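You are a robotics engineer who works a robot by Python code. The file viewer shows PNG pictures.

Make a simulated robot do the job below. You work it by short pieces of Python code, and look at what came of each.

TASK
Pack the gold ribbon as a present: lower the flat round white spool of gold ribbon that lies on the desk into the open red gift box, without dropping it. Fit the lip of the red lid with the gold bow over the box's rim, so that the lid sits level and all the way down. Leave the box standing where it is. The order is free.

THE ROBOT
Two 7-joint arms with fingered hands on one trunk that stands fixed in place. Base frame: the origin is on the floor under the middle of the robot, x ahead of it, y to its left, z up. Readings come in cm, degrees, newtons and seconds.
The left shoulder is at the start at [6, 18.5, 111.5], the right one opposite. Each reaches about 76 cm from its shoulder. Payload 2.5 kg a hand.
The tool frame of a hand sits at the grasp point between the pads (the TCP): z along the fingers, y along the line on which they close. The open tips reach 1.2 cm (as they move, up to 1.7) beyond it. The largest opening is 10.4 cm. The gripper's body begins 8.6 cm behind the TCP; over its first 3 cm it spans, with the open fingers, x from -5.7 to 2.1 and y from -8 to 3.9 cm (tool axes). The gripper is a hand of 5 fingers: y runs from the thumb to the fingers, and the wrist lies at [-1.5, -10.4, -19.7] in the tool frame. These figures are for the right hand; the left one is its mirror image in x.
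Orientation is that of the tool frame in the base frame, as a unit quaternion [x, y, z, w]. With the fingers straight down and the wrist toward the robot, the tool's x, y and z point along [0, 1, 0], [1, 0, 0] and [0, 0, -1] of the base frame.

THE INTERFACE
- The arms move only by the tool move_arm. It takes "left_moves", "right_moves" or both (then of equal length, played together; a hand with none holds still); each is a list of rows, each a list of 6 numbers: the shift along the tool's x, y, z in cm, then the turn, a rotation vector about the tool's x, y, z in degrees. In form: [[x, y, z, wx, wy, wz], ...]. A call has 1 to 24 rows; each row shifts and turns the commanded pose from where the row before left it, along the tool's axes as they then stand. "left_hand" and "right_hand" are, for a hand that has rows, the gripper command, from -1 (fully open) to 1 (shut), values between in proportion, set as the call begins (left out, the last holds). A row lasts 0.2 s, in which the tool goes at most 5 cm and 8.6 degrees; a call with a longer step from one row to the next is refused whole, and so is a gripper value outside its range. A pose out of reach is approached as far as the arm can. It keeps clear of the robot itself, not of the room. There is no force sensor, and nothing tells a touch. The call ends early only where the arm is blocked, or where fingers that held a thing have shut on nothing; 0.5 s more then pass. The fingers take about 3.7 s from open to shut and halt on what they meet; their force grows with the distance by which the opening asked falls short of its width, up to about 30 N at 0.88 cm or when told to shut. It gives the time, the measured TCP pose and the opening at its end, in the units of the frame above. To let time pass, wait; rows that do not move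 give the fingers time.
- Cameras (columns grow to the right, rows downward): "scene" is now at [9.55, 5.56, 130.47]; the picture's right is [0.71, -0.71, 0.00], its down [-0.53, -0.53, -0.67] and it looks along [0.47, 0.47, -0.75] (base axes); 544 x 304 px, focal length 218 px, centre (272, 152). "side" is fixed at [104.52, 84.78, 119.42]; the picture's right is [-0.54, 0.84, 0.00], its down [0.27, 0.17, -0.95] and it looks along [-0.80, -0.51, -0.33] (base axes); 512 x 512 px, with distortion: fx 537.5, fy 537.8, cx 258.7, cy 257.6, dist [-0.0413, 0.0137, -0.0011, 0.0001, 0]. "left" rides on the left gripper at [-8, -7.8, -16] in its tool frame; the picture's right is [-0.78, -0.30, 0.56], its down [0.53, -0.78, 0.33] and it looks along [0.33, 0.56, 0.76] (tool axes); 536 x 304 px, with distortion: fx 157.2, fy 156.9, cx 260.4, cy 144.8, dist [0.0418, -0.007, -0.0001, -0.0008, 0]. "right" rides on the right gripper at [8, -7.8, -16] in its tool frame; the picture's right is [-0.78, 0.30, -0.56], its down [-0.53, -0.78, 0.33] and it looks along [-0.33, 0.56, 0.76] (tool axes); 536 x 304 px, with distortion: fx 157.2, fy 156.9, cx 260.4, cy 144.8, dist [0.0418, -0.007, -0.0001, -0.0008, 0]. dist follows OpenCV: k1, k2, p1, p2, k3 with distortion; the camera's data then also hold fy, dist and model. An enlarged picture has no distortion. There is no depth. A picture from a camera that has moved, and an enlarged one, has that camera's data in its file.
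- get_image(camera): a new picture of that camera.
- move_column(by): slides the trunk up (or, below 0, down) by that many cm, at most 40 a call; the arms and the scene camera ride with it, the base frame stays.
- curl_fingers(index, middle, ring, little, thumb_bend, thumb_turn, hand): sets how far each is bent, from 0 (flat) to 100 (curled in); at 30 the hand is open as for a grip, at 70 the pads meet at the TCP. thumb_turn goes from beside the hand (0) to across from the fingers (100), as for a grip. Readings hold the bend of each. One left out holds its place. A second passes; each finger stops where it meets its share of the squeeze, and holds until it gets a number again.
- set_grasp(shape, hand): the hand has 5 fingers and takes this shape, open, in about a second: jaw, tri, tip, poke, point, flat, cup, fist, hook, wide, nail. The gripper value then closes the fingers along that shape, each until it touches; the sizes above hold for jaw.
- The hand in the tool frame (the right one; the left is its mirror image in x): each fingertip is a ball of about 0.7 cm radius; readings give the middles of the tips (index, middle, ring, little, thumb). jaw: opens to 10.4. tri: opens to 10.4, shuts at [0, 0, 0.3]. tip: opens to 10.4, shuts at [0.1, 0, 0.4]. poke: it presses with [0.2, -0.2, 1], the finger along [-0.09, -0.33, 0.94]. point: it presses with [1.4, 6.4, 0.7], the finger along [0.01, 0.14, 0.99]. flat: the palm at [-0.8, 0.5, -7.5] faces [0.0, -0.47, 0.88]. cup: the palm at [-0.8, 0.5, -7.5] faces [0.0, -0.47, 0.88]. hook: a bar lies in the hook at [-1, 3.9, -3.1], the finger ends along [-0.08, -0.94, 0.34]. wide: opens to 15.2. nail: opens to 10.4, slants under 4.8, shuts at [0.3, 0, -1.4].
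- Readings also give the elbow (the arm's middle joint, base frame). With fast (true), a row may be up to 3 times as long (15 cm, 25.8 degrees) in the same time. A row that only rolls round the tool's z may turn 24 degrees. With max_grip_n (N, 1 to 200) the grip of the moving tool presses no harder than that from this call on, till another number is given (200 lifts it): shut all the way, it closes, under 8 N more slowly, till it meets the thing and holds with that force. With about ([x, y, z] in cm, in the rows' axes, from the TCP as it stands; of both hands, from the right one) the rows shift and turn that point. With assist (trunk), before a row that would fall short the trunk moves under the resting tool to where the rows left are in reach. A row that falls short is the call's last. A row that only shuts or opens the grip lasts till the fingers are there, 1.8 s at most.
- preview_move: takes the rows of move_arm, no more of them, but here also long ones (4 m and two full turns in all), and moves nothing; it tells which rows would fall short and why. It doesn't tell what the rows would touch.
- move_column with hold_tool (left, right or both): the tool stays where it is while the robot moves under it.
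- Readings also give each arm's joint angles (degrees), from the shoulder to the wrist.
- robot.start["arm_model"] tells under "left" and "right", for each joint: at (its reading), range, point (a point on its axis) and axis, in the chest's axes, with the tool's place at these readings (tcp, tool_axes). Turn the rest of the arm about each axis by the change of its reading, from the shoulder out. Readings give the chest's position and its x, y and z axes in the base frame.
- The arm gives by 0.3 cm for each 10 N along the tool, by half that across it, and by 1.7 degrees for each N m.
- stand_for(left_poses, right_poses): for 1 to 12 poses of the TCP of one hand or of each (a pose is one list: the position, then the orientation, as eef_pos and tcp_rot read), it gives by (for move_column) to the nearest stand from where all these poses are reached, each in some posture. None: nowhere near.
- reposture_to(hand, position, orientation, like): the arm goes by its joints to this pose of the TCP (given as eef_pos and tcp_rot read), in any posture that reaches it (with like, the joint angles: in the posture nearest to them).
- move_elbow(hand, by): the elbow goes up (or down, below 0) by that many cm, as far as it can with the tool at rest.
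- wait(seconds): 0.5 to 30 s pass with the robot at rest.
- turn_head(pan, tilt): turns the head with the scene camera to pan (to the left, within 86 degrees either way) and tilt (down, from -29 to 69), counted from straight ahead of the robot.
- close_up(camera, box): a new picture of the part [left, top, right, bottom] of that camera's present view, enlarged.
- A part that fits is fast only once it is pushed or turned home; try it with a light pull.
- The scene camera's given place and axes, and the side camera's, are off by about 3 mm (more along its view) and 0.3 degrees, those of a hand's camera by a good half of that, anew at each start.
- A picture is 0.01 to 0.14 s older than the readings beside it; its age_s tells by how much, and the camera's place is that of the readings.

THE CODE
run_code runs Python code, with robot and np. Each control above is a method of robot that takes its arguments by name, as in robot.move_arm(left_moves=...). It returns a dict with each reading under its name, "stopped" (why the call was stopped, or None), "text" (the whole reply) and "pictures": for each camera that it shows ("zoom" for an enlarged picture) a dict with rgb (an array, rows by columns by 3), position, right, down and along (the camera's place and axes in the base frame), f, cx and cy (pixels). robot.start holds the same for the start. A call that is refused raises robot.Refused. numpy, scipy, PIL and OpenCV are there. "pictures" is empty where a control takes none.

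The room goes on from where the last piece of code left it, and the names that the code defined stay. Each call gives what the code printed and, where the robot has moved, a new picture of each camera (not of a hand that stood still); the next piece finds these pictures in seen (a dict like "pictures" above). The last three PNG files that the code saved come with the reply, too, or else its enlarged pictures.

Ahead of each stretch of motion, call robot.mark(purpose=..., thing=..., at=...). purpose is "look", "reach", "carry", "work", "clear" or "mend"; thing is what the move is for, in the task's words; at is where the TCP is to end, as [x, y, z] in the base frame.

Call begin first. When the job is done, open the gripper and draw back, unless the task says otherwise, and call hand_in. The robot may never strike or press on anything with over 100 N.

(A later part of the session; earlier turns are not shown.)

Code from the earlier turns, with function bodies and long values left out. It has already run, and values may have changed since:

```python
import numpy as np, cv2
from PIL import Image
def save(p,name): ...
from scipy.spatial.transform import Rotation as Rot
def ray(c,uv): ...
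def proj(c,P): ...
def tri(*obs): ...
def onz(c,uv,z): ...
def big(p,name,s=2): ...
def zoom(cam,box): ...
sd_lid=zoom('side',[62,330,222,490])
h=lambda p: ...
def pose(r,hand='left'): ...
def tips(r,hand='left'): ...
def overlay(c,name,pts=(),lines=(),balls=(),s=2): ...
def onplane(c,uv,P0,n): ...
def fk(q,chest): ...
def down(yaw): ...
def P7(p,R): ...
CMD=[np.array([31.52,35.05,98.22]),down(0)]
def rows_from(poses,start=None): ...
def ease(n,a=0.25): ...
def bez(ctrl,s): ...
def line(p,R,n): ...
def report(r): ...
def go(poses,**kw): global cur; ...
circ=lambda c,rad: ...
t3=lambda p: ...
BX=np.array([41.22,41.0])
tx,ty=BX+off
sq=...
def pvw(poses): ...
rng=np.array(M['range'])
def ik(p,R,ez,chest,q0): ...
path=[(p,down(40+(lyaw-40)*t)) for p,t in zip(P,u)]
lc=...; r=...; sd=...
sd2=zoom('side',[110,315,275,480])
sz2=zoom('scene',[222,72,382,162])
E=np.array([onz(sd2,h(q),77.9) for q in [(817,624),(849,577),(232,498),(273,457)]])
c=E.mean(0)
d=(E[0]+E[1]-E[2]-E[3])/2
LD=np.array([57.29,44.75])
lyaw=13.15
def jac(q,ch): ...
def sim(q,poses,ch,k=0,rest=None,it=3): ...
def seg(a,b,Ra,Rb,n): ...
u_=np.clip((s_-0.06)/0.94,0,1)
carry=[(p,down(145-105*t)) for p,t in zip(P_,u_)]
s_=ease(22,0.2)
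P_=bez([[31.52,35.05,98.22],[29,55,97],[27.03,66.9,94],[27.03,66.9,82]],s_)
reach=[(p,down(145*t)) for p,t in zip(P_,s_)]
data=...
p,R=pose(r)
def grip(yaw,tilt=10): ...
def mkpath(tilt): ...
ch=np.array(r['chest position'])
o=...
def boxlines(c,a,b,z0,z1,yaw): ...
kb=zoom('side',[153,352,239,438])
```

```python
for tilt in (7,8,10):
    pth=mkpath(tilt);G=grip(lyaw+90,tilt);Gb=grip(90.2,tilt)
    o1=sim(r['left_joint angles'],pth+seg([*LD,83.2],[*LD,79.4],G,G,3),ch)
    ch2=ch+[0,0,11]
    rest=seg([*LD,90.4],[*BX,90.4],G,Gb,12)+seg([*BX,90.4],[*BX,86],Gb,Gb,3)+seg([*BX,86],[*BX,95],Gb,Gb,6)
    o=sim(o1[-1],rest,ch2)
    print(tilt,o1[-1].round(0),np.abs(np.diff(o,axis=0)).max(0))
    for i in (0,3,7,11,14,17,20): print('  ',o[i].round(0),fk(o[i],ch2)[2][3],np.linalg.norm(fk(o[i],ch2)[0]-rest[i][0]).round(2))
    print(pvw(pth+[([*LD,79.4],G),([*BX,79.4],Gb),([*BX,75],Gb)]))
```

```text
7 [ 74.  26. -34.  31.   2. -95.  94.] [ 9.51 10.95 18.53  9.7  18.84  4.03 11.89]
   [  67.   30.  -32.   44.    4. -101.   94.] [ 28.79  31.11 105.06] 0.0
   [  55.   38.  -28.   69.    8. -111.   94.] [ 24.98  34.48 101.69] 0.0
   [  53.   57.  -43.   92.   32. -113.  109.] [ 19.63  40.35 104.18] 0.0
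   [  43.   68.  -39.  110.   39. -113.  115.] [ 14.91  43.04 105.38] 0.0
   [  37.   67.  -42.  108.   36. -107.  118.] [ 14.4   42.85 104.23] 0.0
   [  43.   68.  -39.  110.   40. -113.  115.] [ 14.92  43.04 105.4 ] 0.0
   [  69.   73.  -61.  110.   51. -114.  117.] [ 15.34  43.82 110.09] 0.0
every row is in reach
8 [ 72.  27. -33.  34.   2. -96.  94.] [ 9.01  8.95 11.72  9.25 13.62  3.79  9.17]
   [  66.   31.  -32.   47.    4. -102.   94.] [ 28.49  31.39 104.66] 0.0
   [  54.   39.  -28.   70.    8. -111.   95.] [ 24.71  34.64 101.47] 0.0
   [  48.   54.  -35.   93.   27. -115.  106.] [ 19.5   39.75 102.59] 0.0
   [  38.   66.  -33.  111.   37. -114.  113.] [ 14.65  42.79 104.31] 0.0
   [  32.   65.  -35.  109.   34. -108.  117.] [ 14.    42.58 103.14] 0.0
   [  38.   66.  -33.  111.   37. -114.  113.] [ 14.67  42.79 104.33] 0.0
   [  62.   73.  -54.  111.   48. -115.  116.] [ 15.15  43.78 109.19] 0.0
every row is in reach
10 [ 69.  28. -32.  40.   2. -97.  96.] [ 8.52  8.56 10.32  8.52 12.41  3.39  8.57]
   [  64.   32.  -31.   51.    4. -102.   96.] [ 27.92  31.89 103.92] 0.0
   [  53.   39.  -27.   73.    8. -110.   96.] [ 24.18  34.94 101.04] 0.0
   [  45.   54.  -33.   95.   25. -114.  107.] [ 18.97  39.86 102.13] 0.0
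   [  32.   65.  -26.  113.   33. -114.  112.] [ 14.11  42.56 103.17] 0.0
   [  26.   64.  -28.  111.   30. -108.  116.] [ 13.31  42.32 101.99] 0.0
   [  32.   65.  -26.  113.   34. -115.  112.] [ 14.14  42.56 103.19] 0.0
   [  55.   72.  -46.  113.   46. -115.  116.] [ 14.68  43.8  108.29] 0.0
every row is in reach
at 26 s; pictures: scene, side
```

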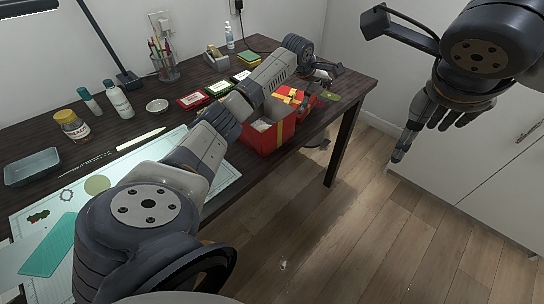

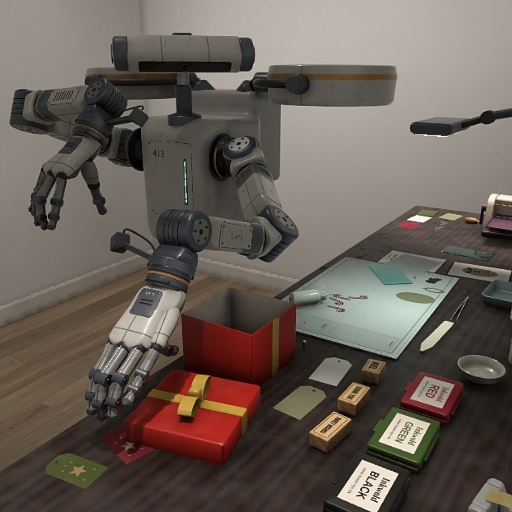

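```python
tilt=8;G=grip(lyaw+90,tilt)
pth=mkpath(tilt)
ft=np.array(r['left_fingertips'])
for p,R in pth[::2]: print((p+R.apply(ft))[[1,3,4]].round(1).tolist())
robot.mark(purpose='mend',thing='red lid with the gold bow',at=[float(LD[0]),float(LD[1]),83.2])
r=go(pth)
sd=zoom('side',[110,290,290,470]);sz=zoom('scene',[235,60,355,135]);lc=zoom('left',[170,70,400,304])
for c_,n_,s_ in ((sd,'a.png',2),(sz,'b.png',2),(lc,'c.png',2)): overlay(c_,n_,lines=[sq(LD,13.9,77.9,lyaw)],s=s_)
```

```text
[[68.0, 39.3, 80.5], [66.9, 42.6, 82.9], [51.5, 36.0, 80.8]]
[[67.6, 40.5, 81.2], [66.1, 43.7, 83.5], [51.6, 35.2, 81.4]]
[[66.2, 43.0, 82.3], [64.0, 45.8, 84.6], [52.0, 34.1, 82.6]]
[[64.2, 45.7, 83.2], [61.3, 47.8, 85.4], [52.7, 33.4, 83.5]]
[[61.7, 48.2, 83.8], [58.3, 49.5, 86.0], [53.9, 33.3, 84.2]]
[[59.1, 50.2, 84.2], [55.4, 50.6, 86.2], [55.4, 33.8, 84.5]]
[[56.4, 51.7, 84.3], [52.8, 51.1, 86.3], [57.2, 34.9, 84.7]]
[[54.7, 52.4, 84.3], [51.2, 51.1, 86.2], [58.5, 36.0, 84.7]]
[[54.2, 52.6, 84.3], [50.7, 51.1, 86.2], [59.0, 36.5, 84.7]]
stopped None clock 30.1
pos [57.28 44.84 83.2 ] cmd [57.29 44.75 83.2 ] rot err(base) [-0.11  0.02 -0.03]
width 15.19 bend [14.0, 16.0, 13.0, 0.0, 0.0, 100.0]
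tips tool [[-0.6, 8.17, -1.46], [1.07, 8.32, -1.25], [2.65, 8.31, -1.73], [4.47, 7.68, -3.62], [0.0, -8.46, -1.48]]
tips base [[55.81, 52.89, 84.71], [54.19, 52.67, 84.27], [52.6, 52.29, 84.53], [50.74, 51.21, 86.15], [59.0, 36.56, 84.68]]
joints [76.7, 27.1, -33.7, 34.2, 2.2, -99.7, 91.5] elbow [30.27, 30.02, 97.36] chest [-0.01, 0.04, 101.49]
at 30 s; pictures: scene, left, side, a.png, b.png, c.png
```

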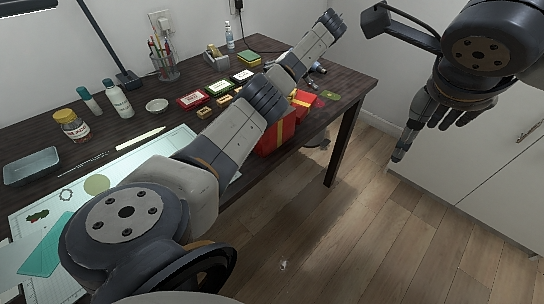

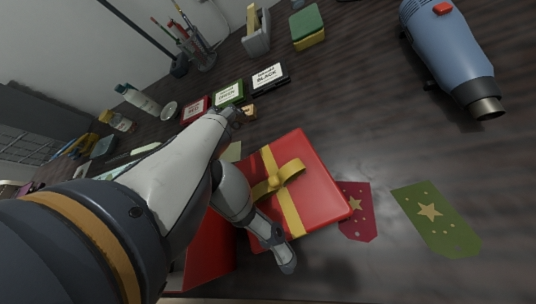

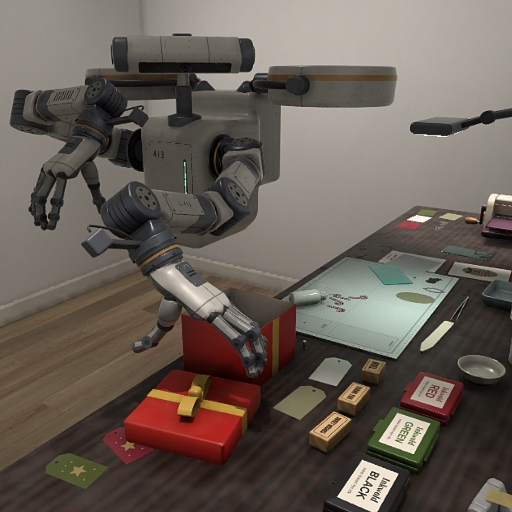

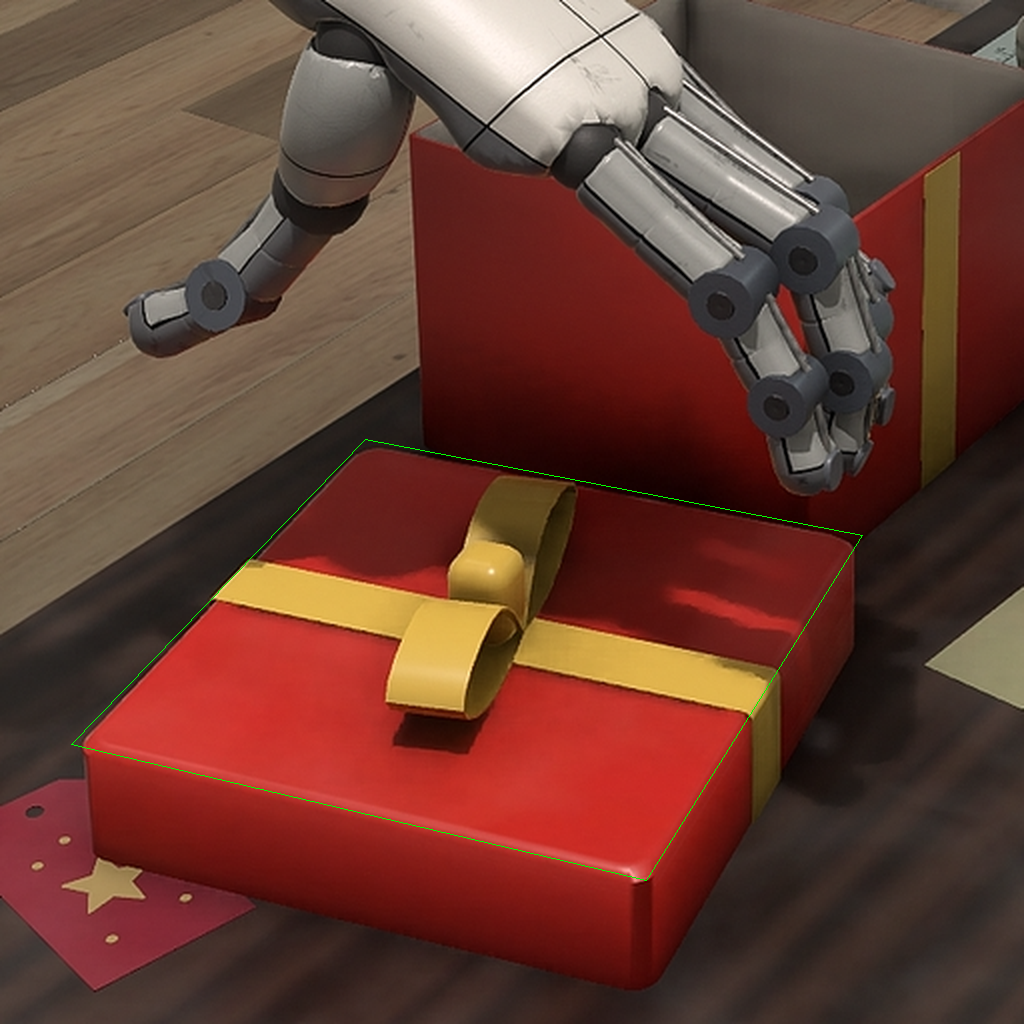

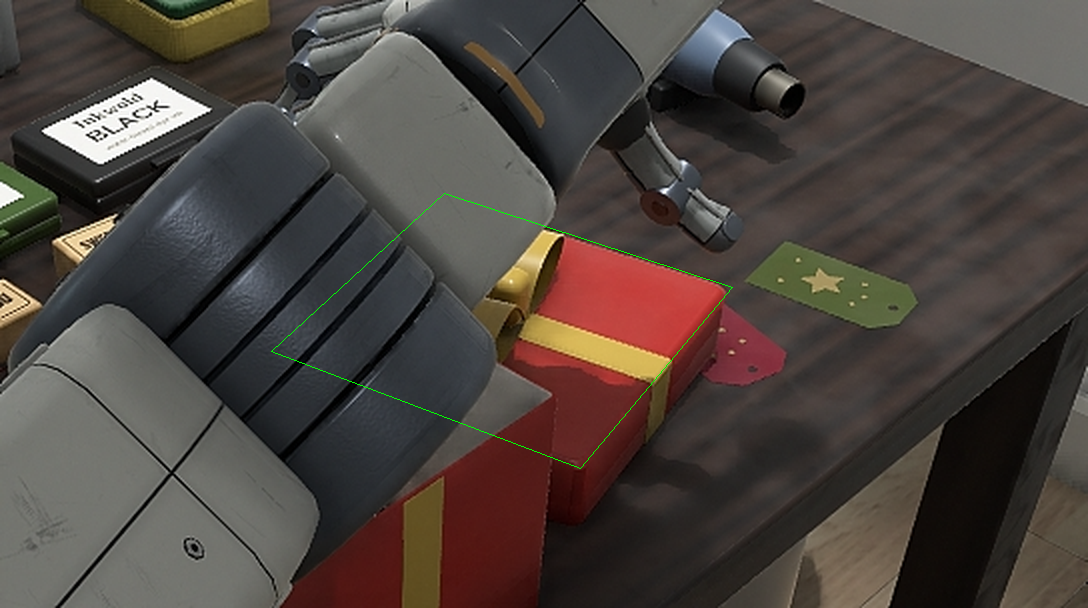

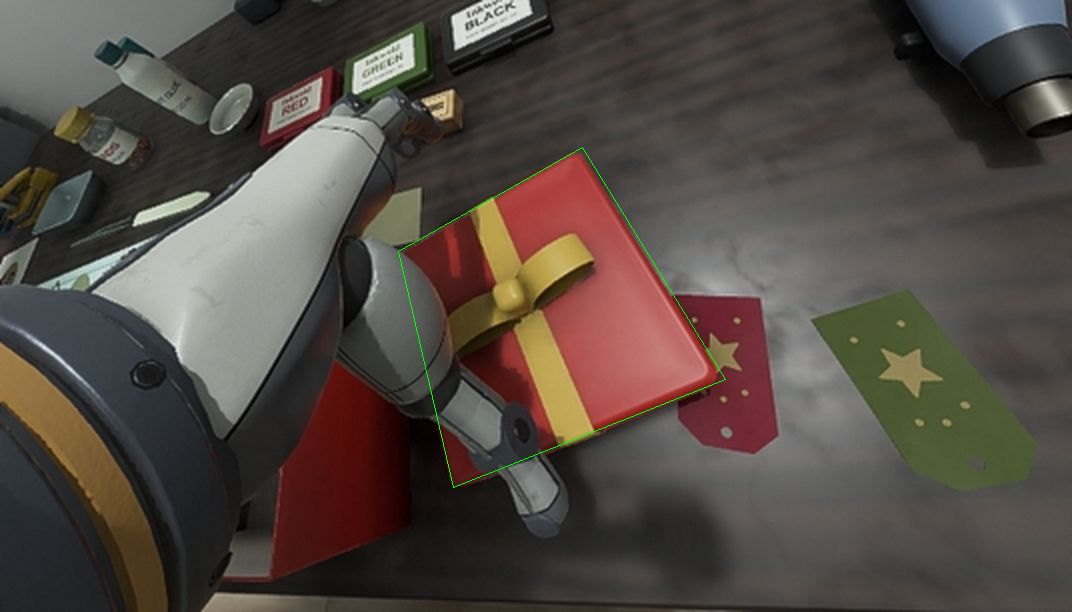

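```python
KP=np.array([LD[0],LD[1],79.1])-G.apply([0,0,0.4])
robot.mark(purpose='reach',thing='red lid with the gold bow',at=[float(x) for x in KP])
r=robot.set_grasp(shape='tri',hand='left')
r=go(line(KP,G,12),left_hand=0.36)
sd=zoom('side',[135,330,255,450]);sz=zoom('scene',[250,70,340,120]);lc=zoom('left',[215,120,315,220])
for c_,n_,s_ in ((sd,'a.png',2),(sz,'b.png',2),(lc,'c.png',3)): overlay(c_,n_,balls=tips(r)[[0,1,4]],s=s_)
```

```text
stopped None clock 35.1
pos [57.16 44.75 79.51] cmd [57.24 44.74 79.5 ] rot err(base) [-0.11  0.02 -0.15]
width 3.46 bend [57.0, 57.0, 95.0, 96.0, 56.0, 100.0]
tips tool [[-0.83, 2.41, 0.4], [0.9, 2.43, 0.4], [2.46, -0.69, -5.49], [3.57, -0.78, -6.2], [0.02, -2.53, 0.29]]
tips base [[57.47, 47.3, 79.22], [55.8, 46.93, 78.99], [54.2, 43.37, 84.61], [53.05, 43.01, 85.16], [57.75, 42.29, 79.22]]
joints [72.2, 27.0, -32.9, 34.4, 2.3, -96.4, 93.9] elbow [29.82, 29.87, 95.45] chest [-0.01, 0.05, 101.49]
at 35 s; pictures: scene, left, side, a.png, b.png, c.png
```

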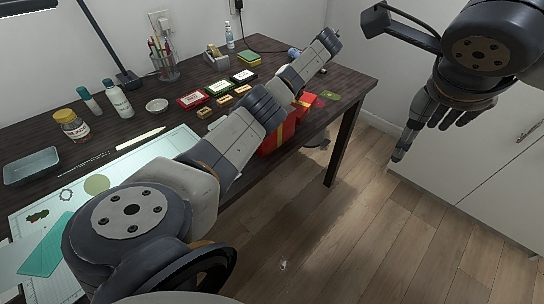

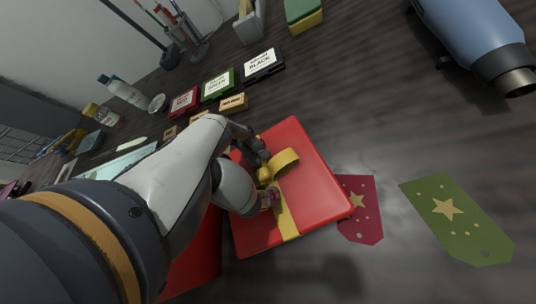

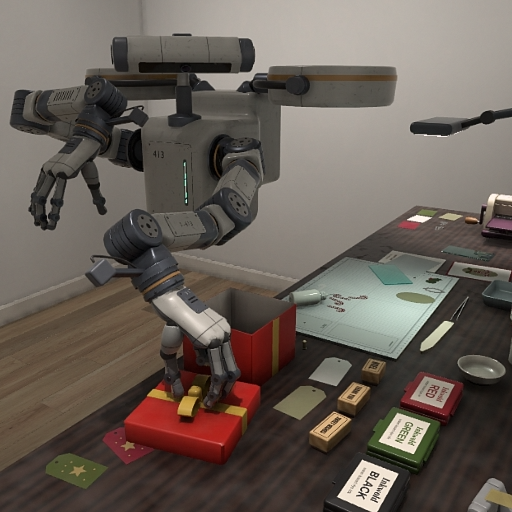

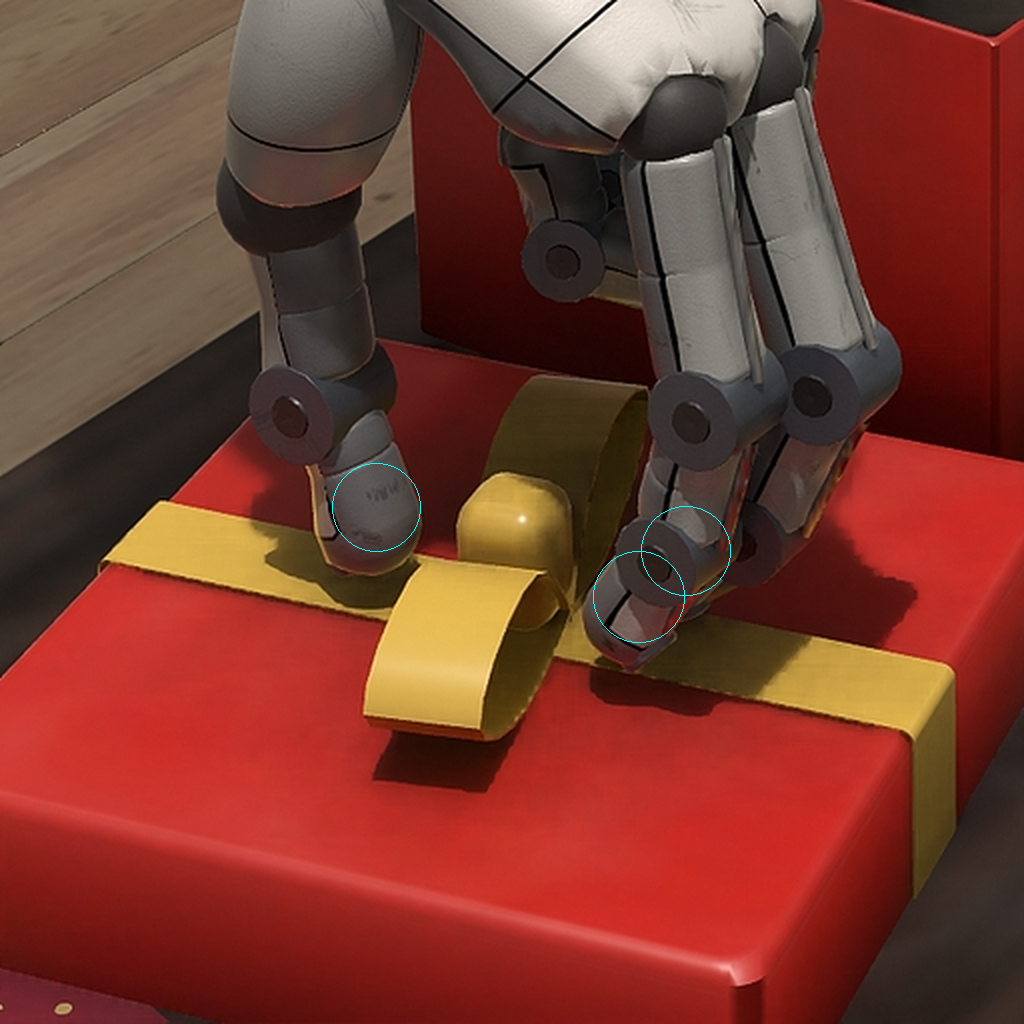

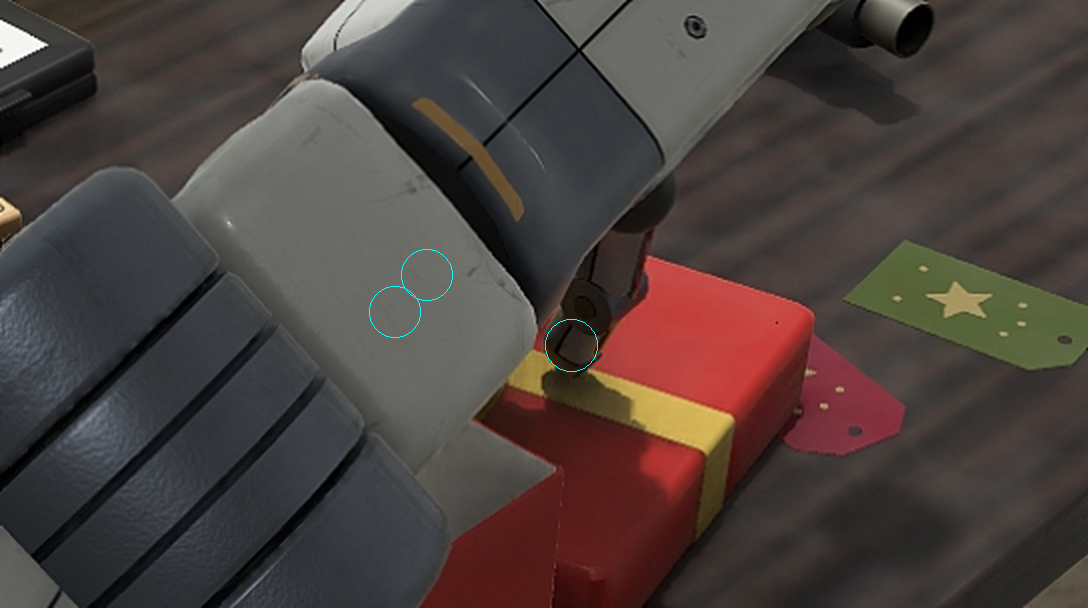

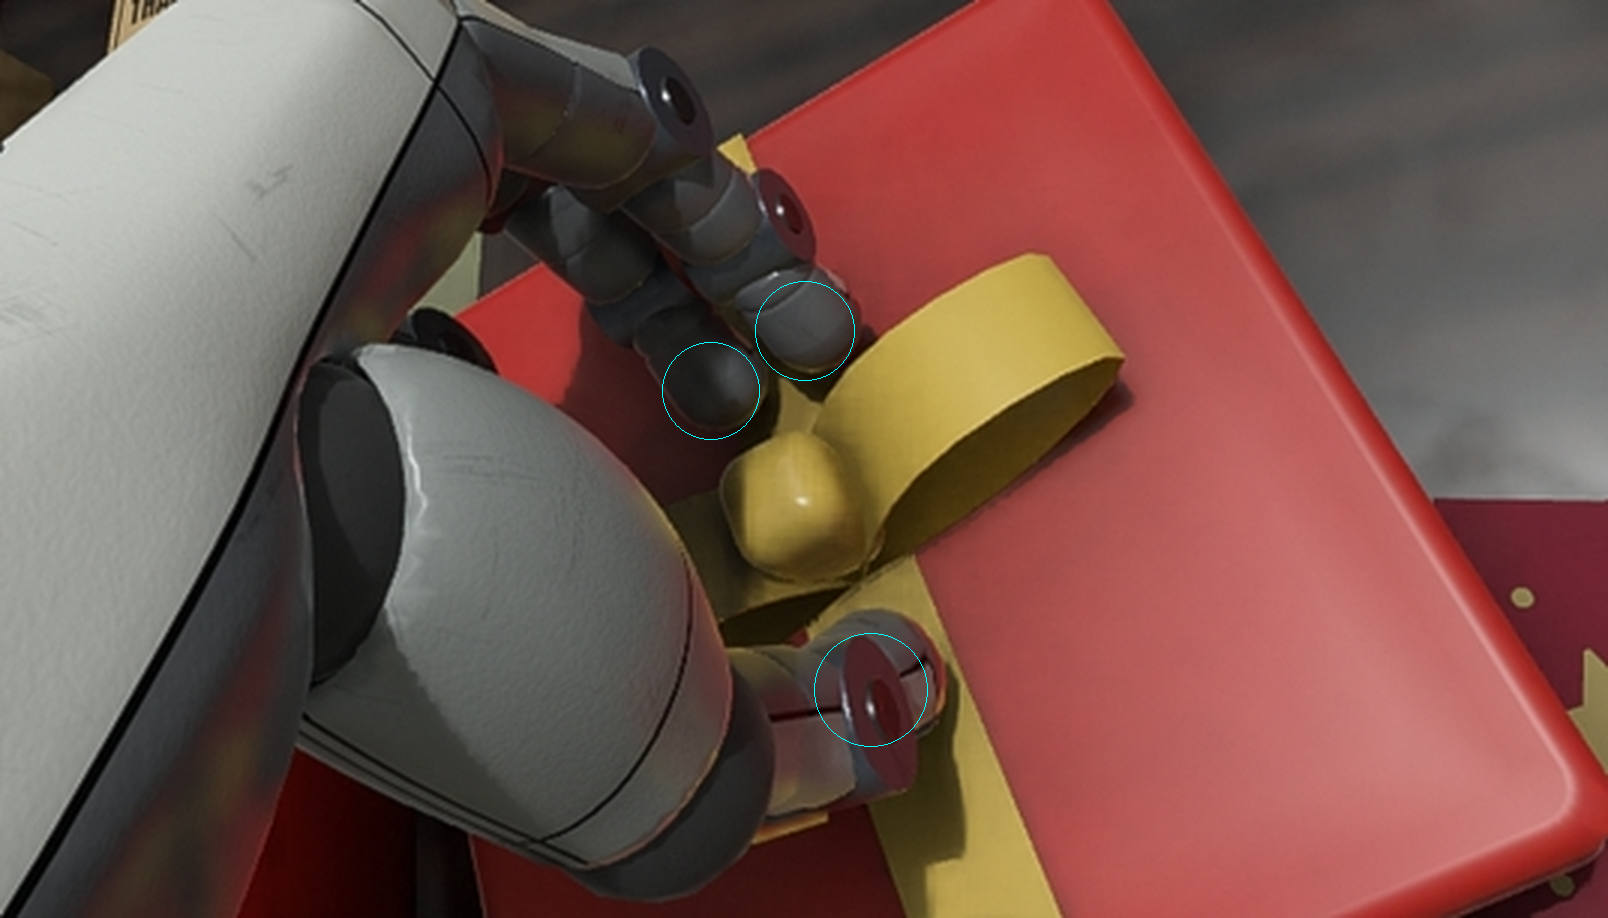

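```python
Rl=Rot.from_euler('z',lyaw,degrees=True)
for nm,a_,b_ in [('thumb',(370,523),(883,672)),('index',(631,613),(808,322)),('knot',(516,549),(795,507))]:
    P,e=tri((sd,h(a_)),(lc,t3(b_)));print(nm,Rl.inv().apply(P-[*LD,77.9]),e)
print('middle',Rl.inv().apply(onz(lc,t3((712,380)),78.8)-[*LD,77.9]))
```

```text
thumb [ 0.16 -2.41  1.28] [0.08, 0.08]
index [0.92 2.48 1.25] [0.12, 0.12]
knot [-0.16  0.06  1.21] [0.16, 0.16]
middle [-0.96  2.72  0.9 ]
at 35 s; pictures: none, as the robot has not moved
```

```python
r=go([(CMD[0],CMD[1])],left_hand=1,max_grip_n=14)
sd=zoom('side',[115,320,275,480]);lc=zoom('left',[215,120,315,220])
overlay(sd,'a.png',lines=[sq(LD,13.9,77.9,lyaw)]);big(lc,'c.png',3)
lc_ref=zoom('left',[200,100,380,270])
```

```text
stopped None clock 37.0
pos [57.15 44.74 79.53] cmd [57.24 44.74 79.5 ] rot err(base) [-0.22  0.01 -0.15]
width 1.21 bend [67.0, 68.0, 98.0, 99.0, 63.0, 100.0]
tips tool [[-0.75, 1.11, 0.42], [0.95, 1.0, 0.25], [2.53, -0.69, -5.99], [3.56, -0.74, -6.58], [0.03, -1.57, 0.29]]
tips base [[57.68, 46.0, 79.21], [56.04, 45.51, 79.15], [54.05, 43.34, 85.12], [52.99, 43.04, 85.56], [57.51, 43.21, 79.24]]
joints [72.3, 27.0, -32.9, 34.4, 2.4, -96.5, 93.9] elbow [29.82, 29.87, 95.45] chest [-0.01, 0.05, 101.49]
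at 37 s; pictures: scene, left, side, a.png, c.png
```

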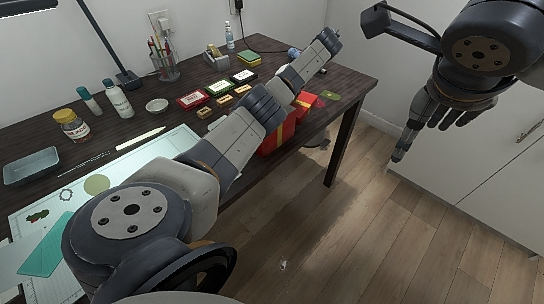

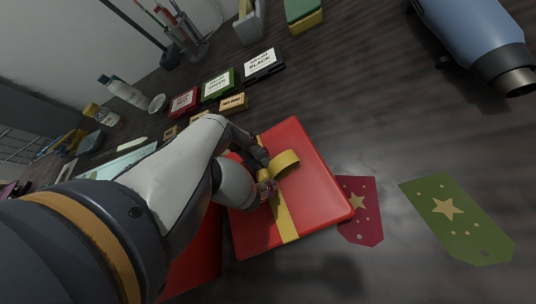

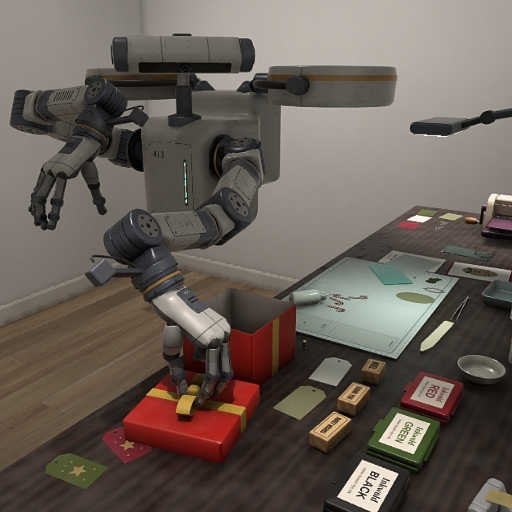

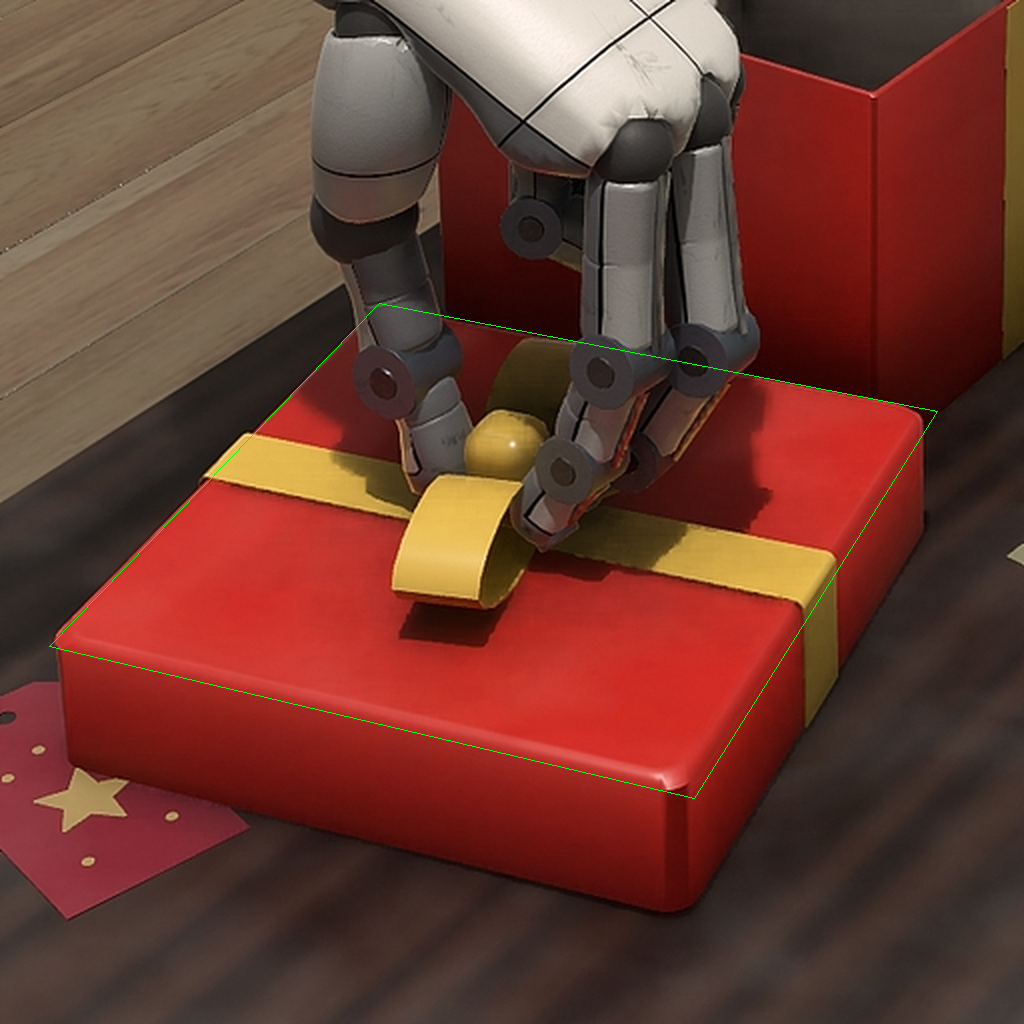

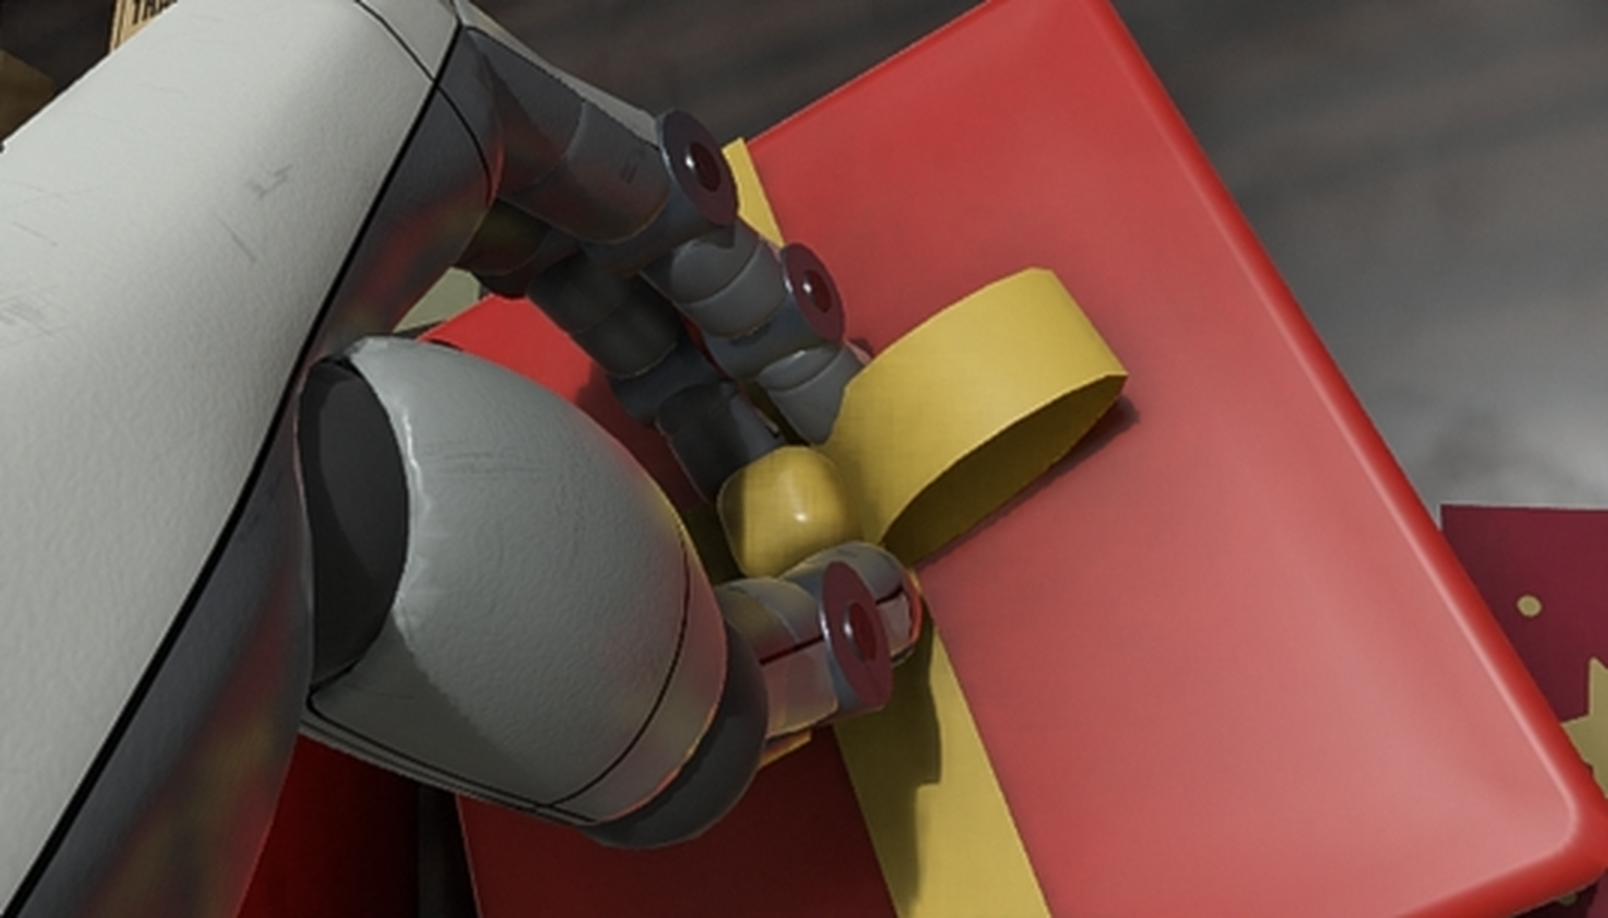

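```python
robot.mark(purpose='carry',thing='red lid with the gold bow',at=[float(BX[0]),float(BX[1]),86.4])
r=robot.move_column(by=2);CMD[0]=CMD[0]+[0,0,2];report(r)
sd=zoom('side',[115,310,275,470]);lc=zoom('left',[200,100,380,270])
overlay(sd,'a.png',lines=[sq(LD,13.9,79.9,lyaw)])
Image.fromarray(np.vstack([lc_ref['rgb'],lc['rgb']]).astype(np.uint8)).resize((1072,1216),Image.LANCZOS).save('c.png')
```

```text
stopped None clock 38.3
pos [57.22 44.73 81.35] cmd [57.24 44.74 81.5 ] rot err(base) [-0.11  0.02 -0.15]
width 1.22 bend [68.0, 68.0, 100.0, 100.0, 63.0, 100.0]
tips tool [[-0.84, 1.02, 0.43], [0.95, 1.0, 0.25], [2.53, -0.44, -6.45], [3.7, -0.46, -7.14], [0.03, -1.57, 0.29]]
tips base [[57.86, 45.92, 81.04], [56.11, 45.5, 80.97], [54.01, 43.55, 87.39], [52.79, 43.25, 87.91], [57.58, 43.2, 81.06]]
joints [72.7, 27.5, -35.8, 34.1, 5.0, -96.1, 94.9] elbow [30.06, 29.95, 97.95] chest [0.04, 0.02, 103.53]
at 38 s; pictures: scene, right, left, side, a.png, c.png
```

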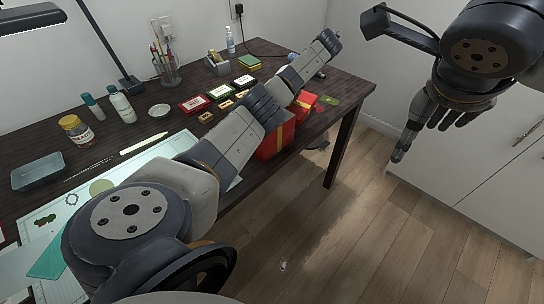

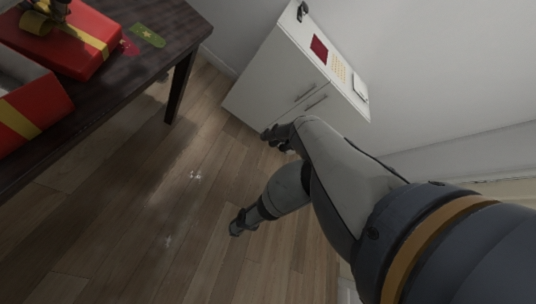

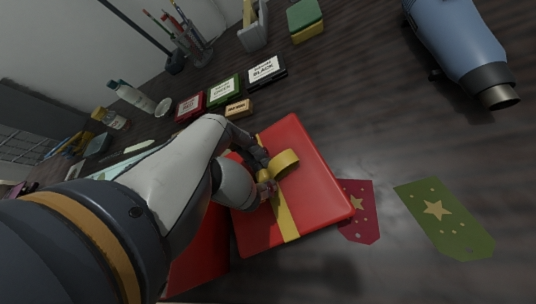

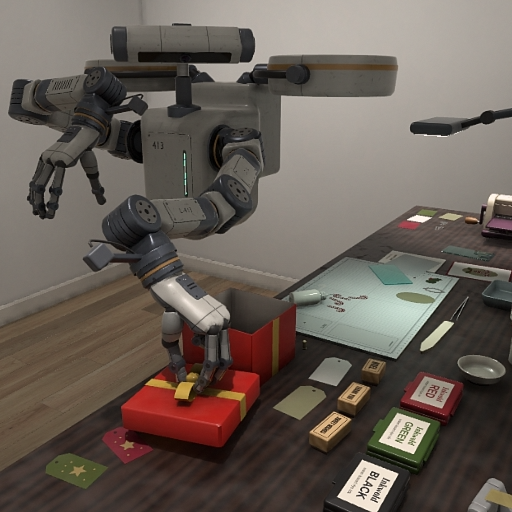

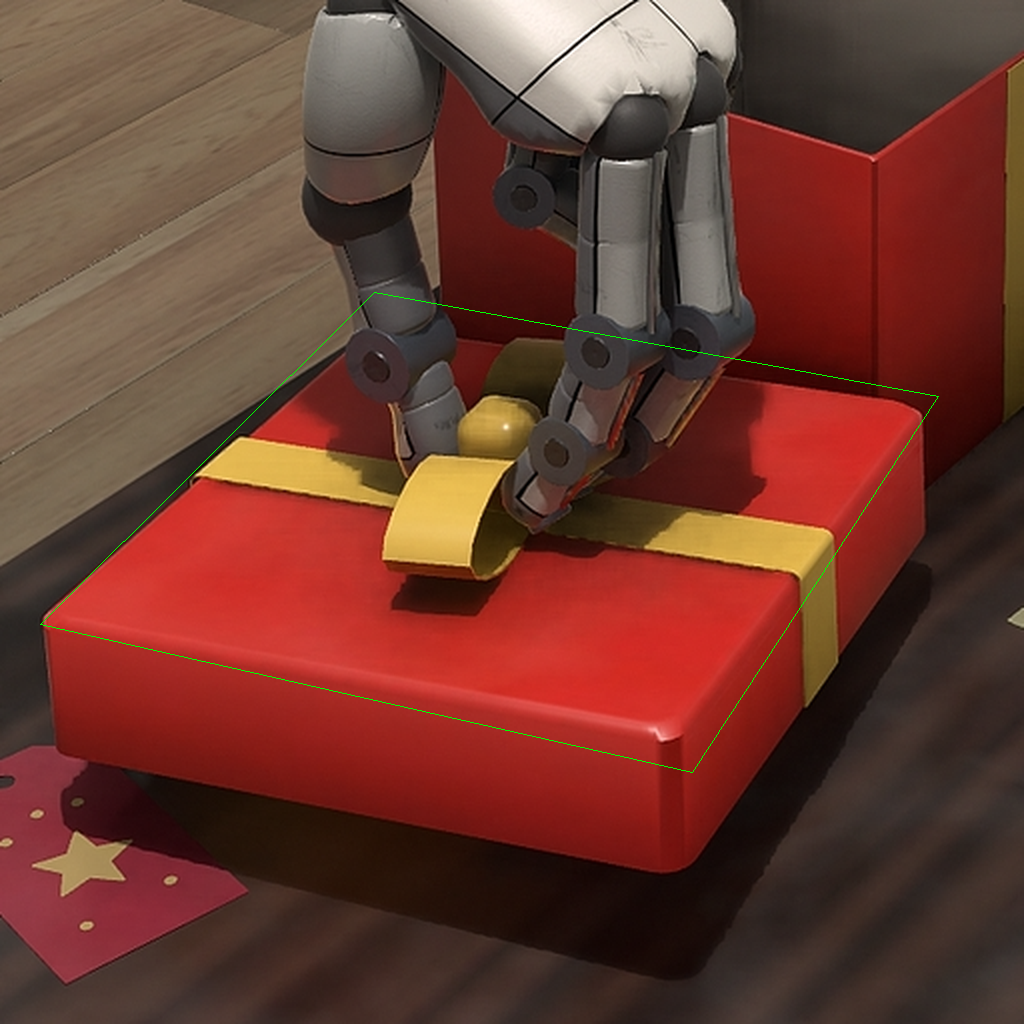

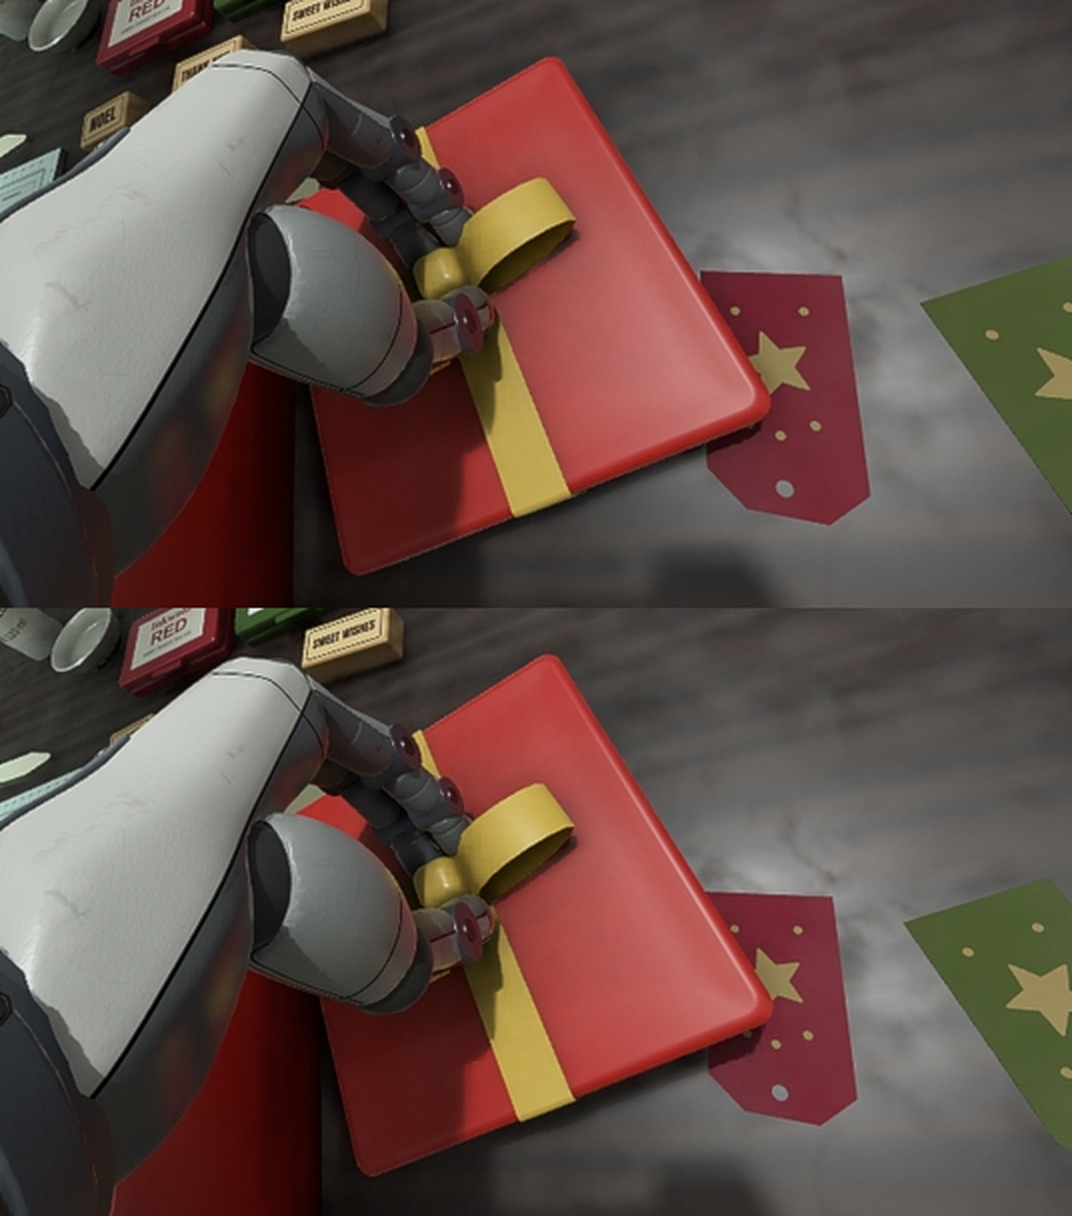

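```python
lc_ref2=lc
r=robot.move_column(by=12);CMD[0]=CMD[0]+[0,0,12];report(r)
sd=zoom('side',[100,225,270,395]);lc=zoom('left',[200,100,380,270]);sz=zoom('scene',[250,70,340,120]);rc=zoom('right',[0,0,160,100])
big(sd,'a.png');big(lc,'b.png',3)
im=Image.new('RGB',(1088,1216));im.paste(Image.fromarray(np.asarray(sz['rgb']).astype(np.uint8)).resize((1088,608),Image.LANCZOS),(0,0));im.paste(Image.fromarray(np.asarray(rc['rgb']).astype(np.uint8)).resize((1072,608),Image.LANCZOS),(0,608));im.save('c.png')
```

```text
stopped None clock 40.5
pos [57.28 44.7  93.52] cmd [57.24 44.74 93.5 ] rot err(base) [-0.11  0.02 -0.15]
width 1.2 bend [68.0, 68.0, 100.0, 100.0, 63.0, 100.0]
tips tool [[-0.84, 1.02, 0.43], [0.95, 1.0, 0.25], [2.58, -0.55, -6.58], [3.7, -0.46, -7.14], [0.03, -1.57, 0.29]]
tips base [[57.92, 45.89, 93.21], [56.17, 45.47, 93.14], [54.02, 43.39, 99.68], [52.85, 43.22, 100.08], [57.64, 43.17, 93.23]]
joints [72.2, 27.0, -33.5, 34.1, 2.9, -96.1, 94.3] elbow [30.25, 29.9, 109.69] chest [0.12, 0.02, 115.55]
at 40 s; pictures: scene, right, left, side, a.png, b.png, c.png
```

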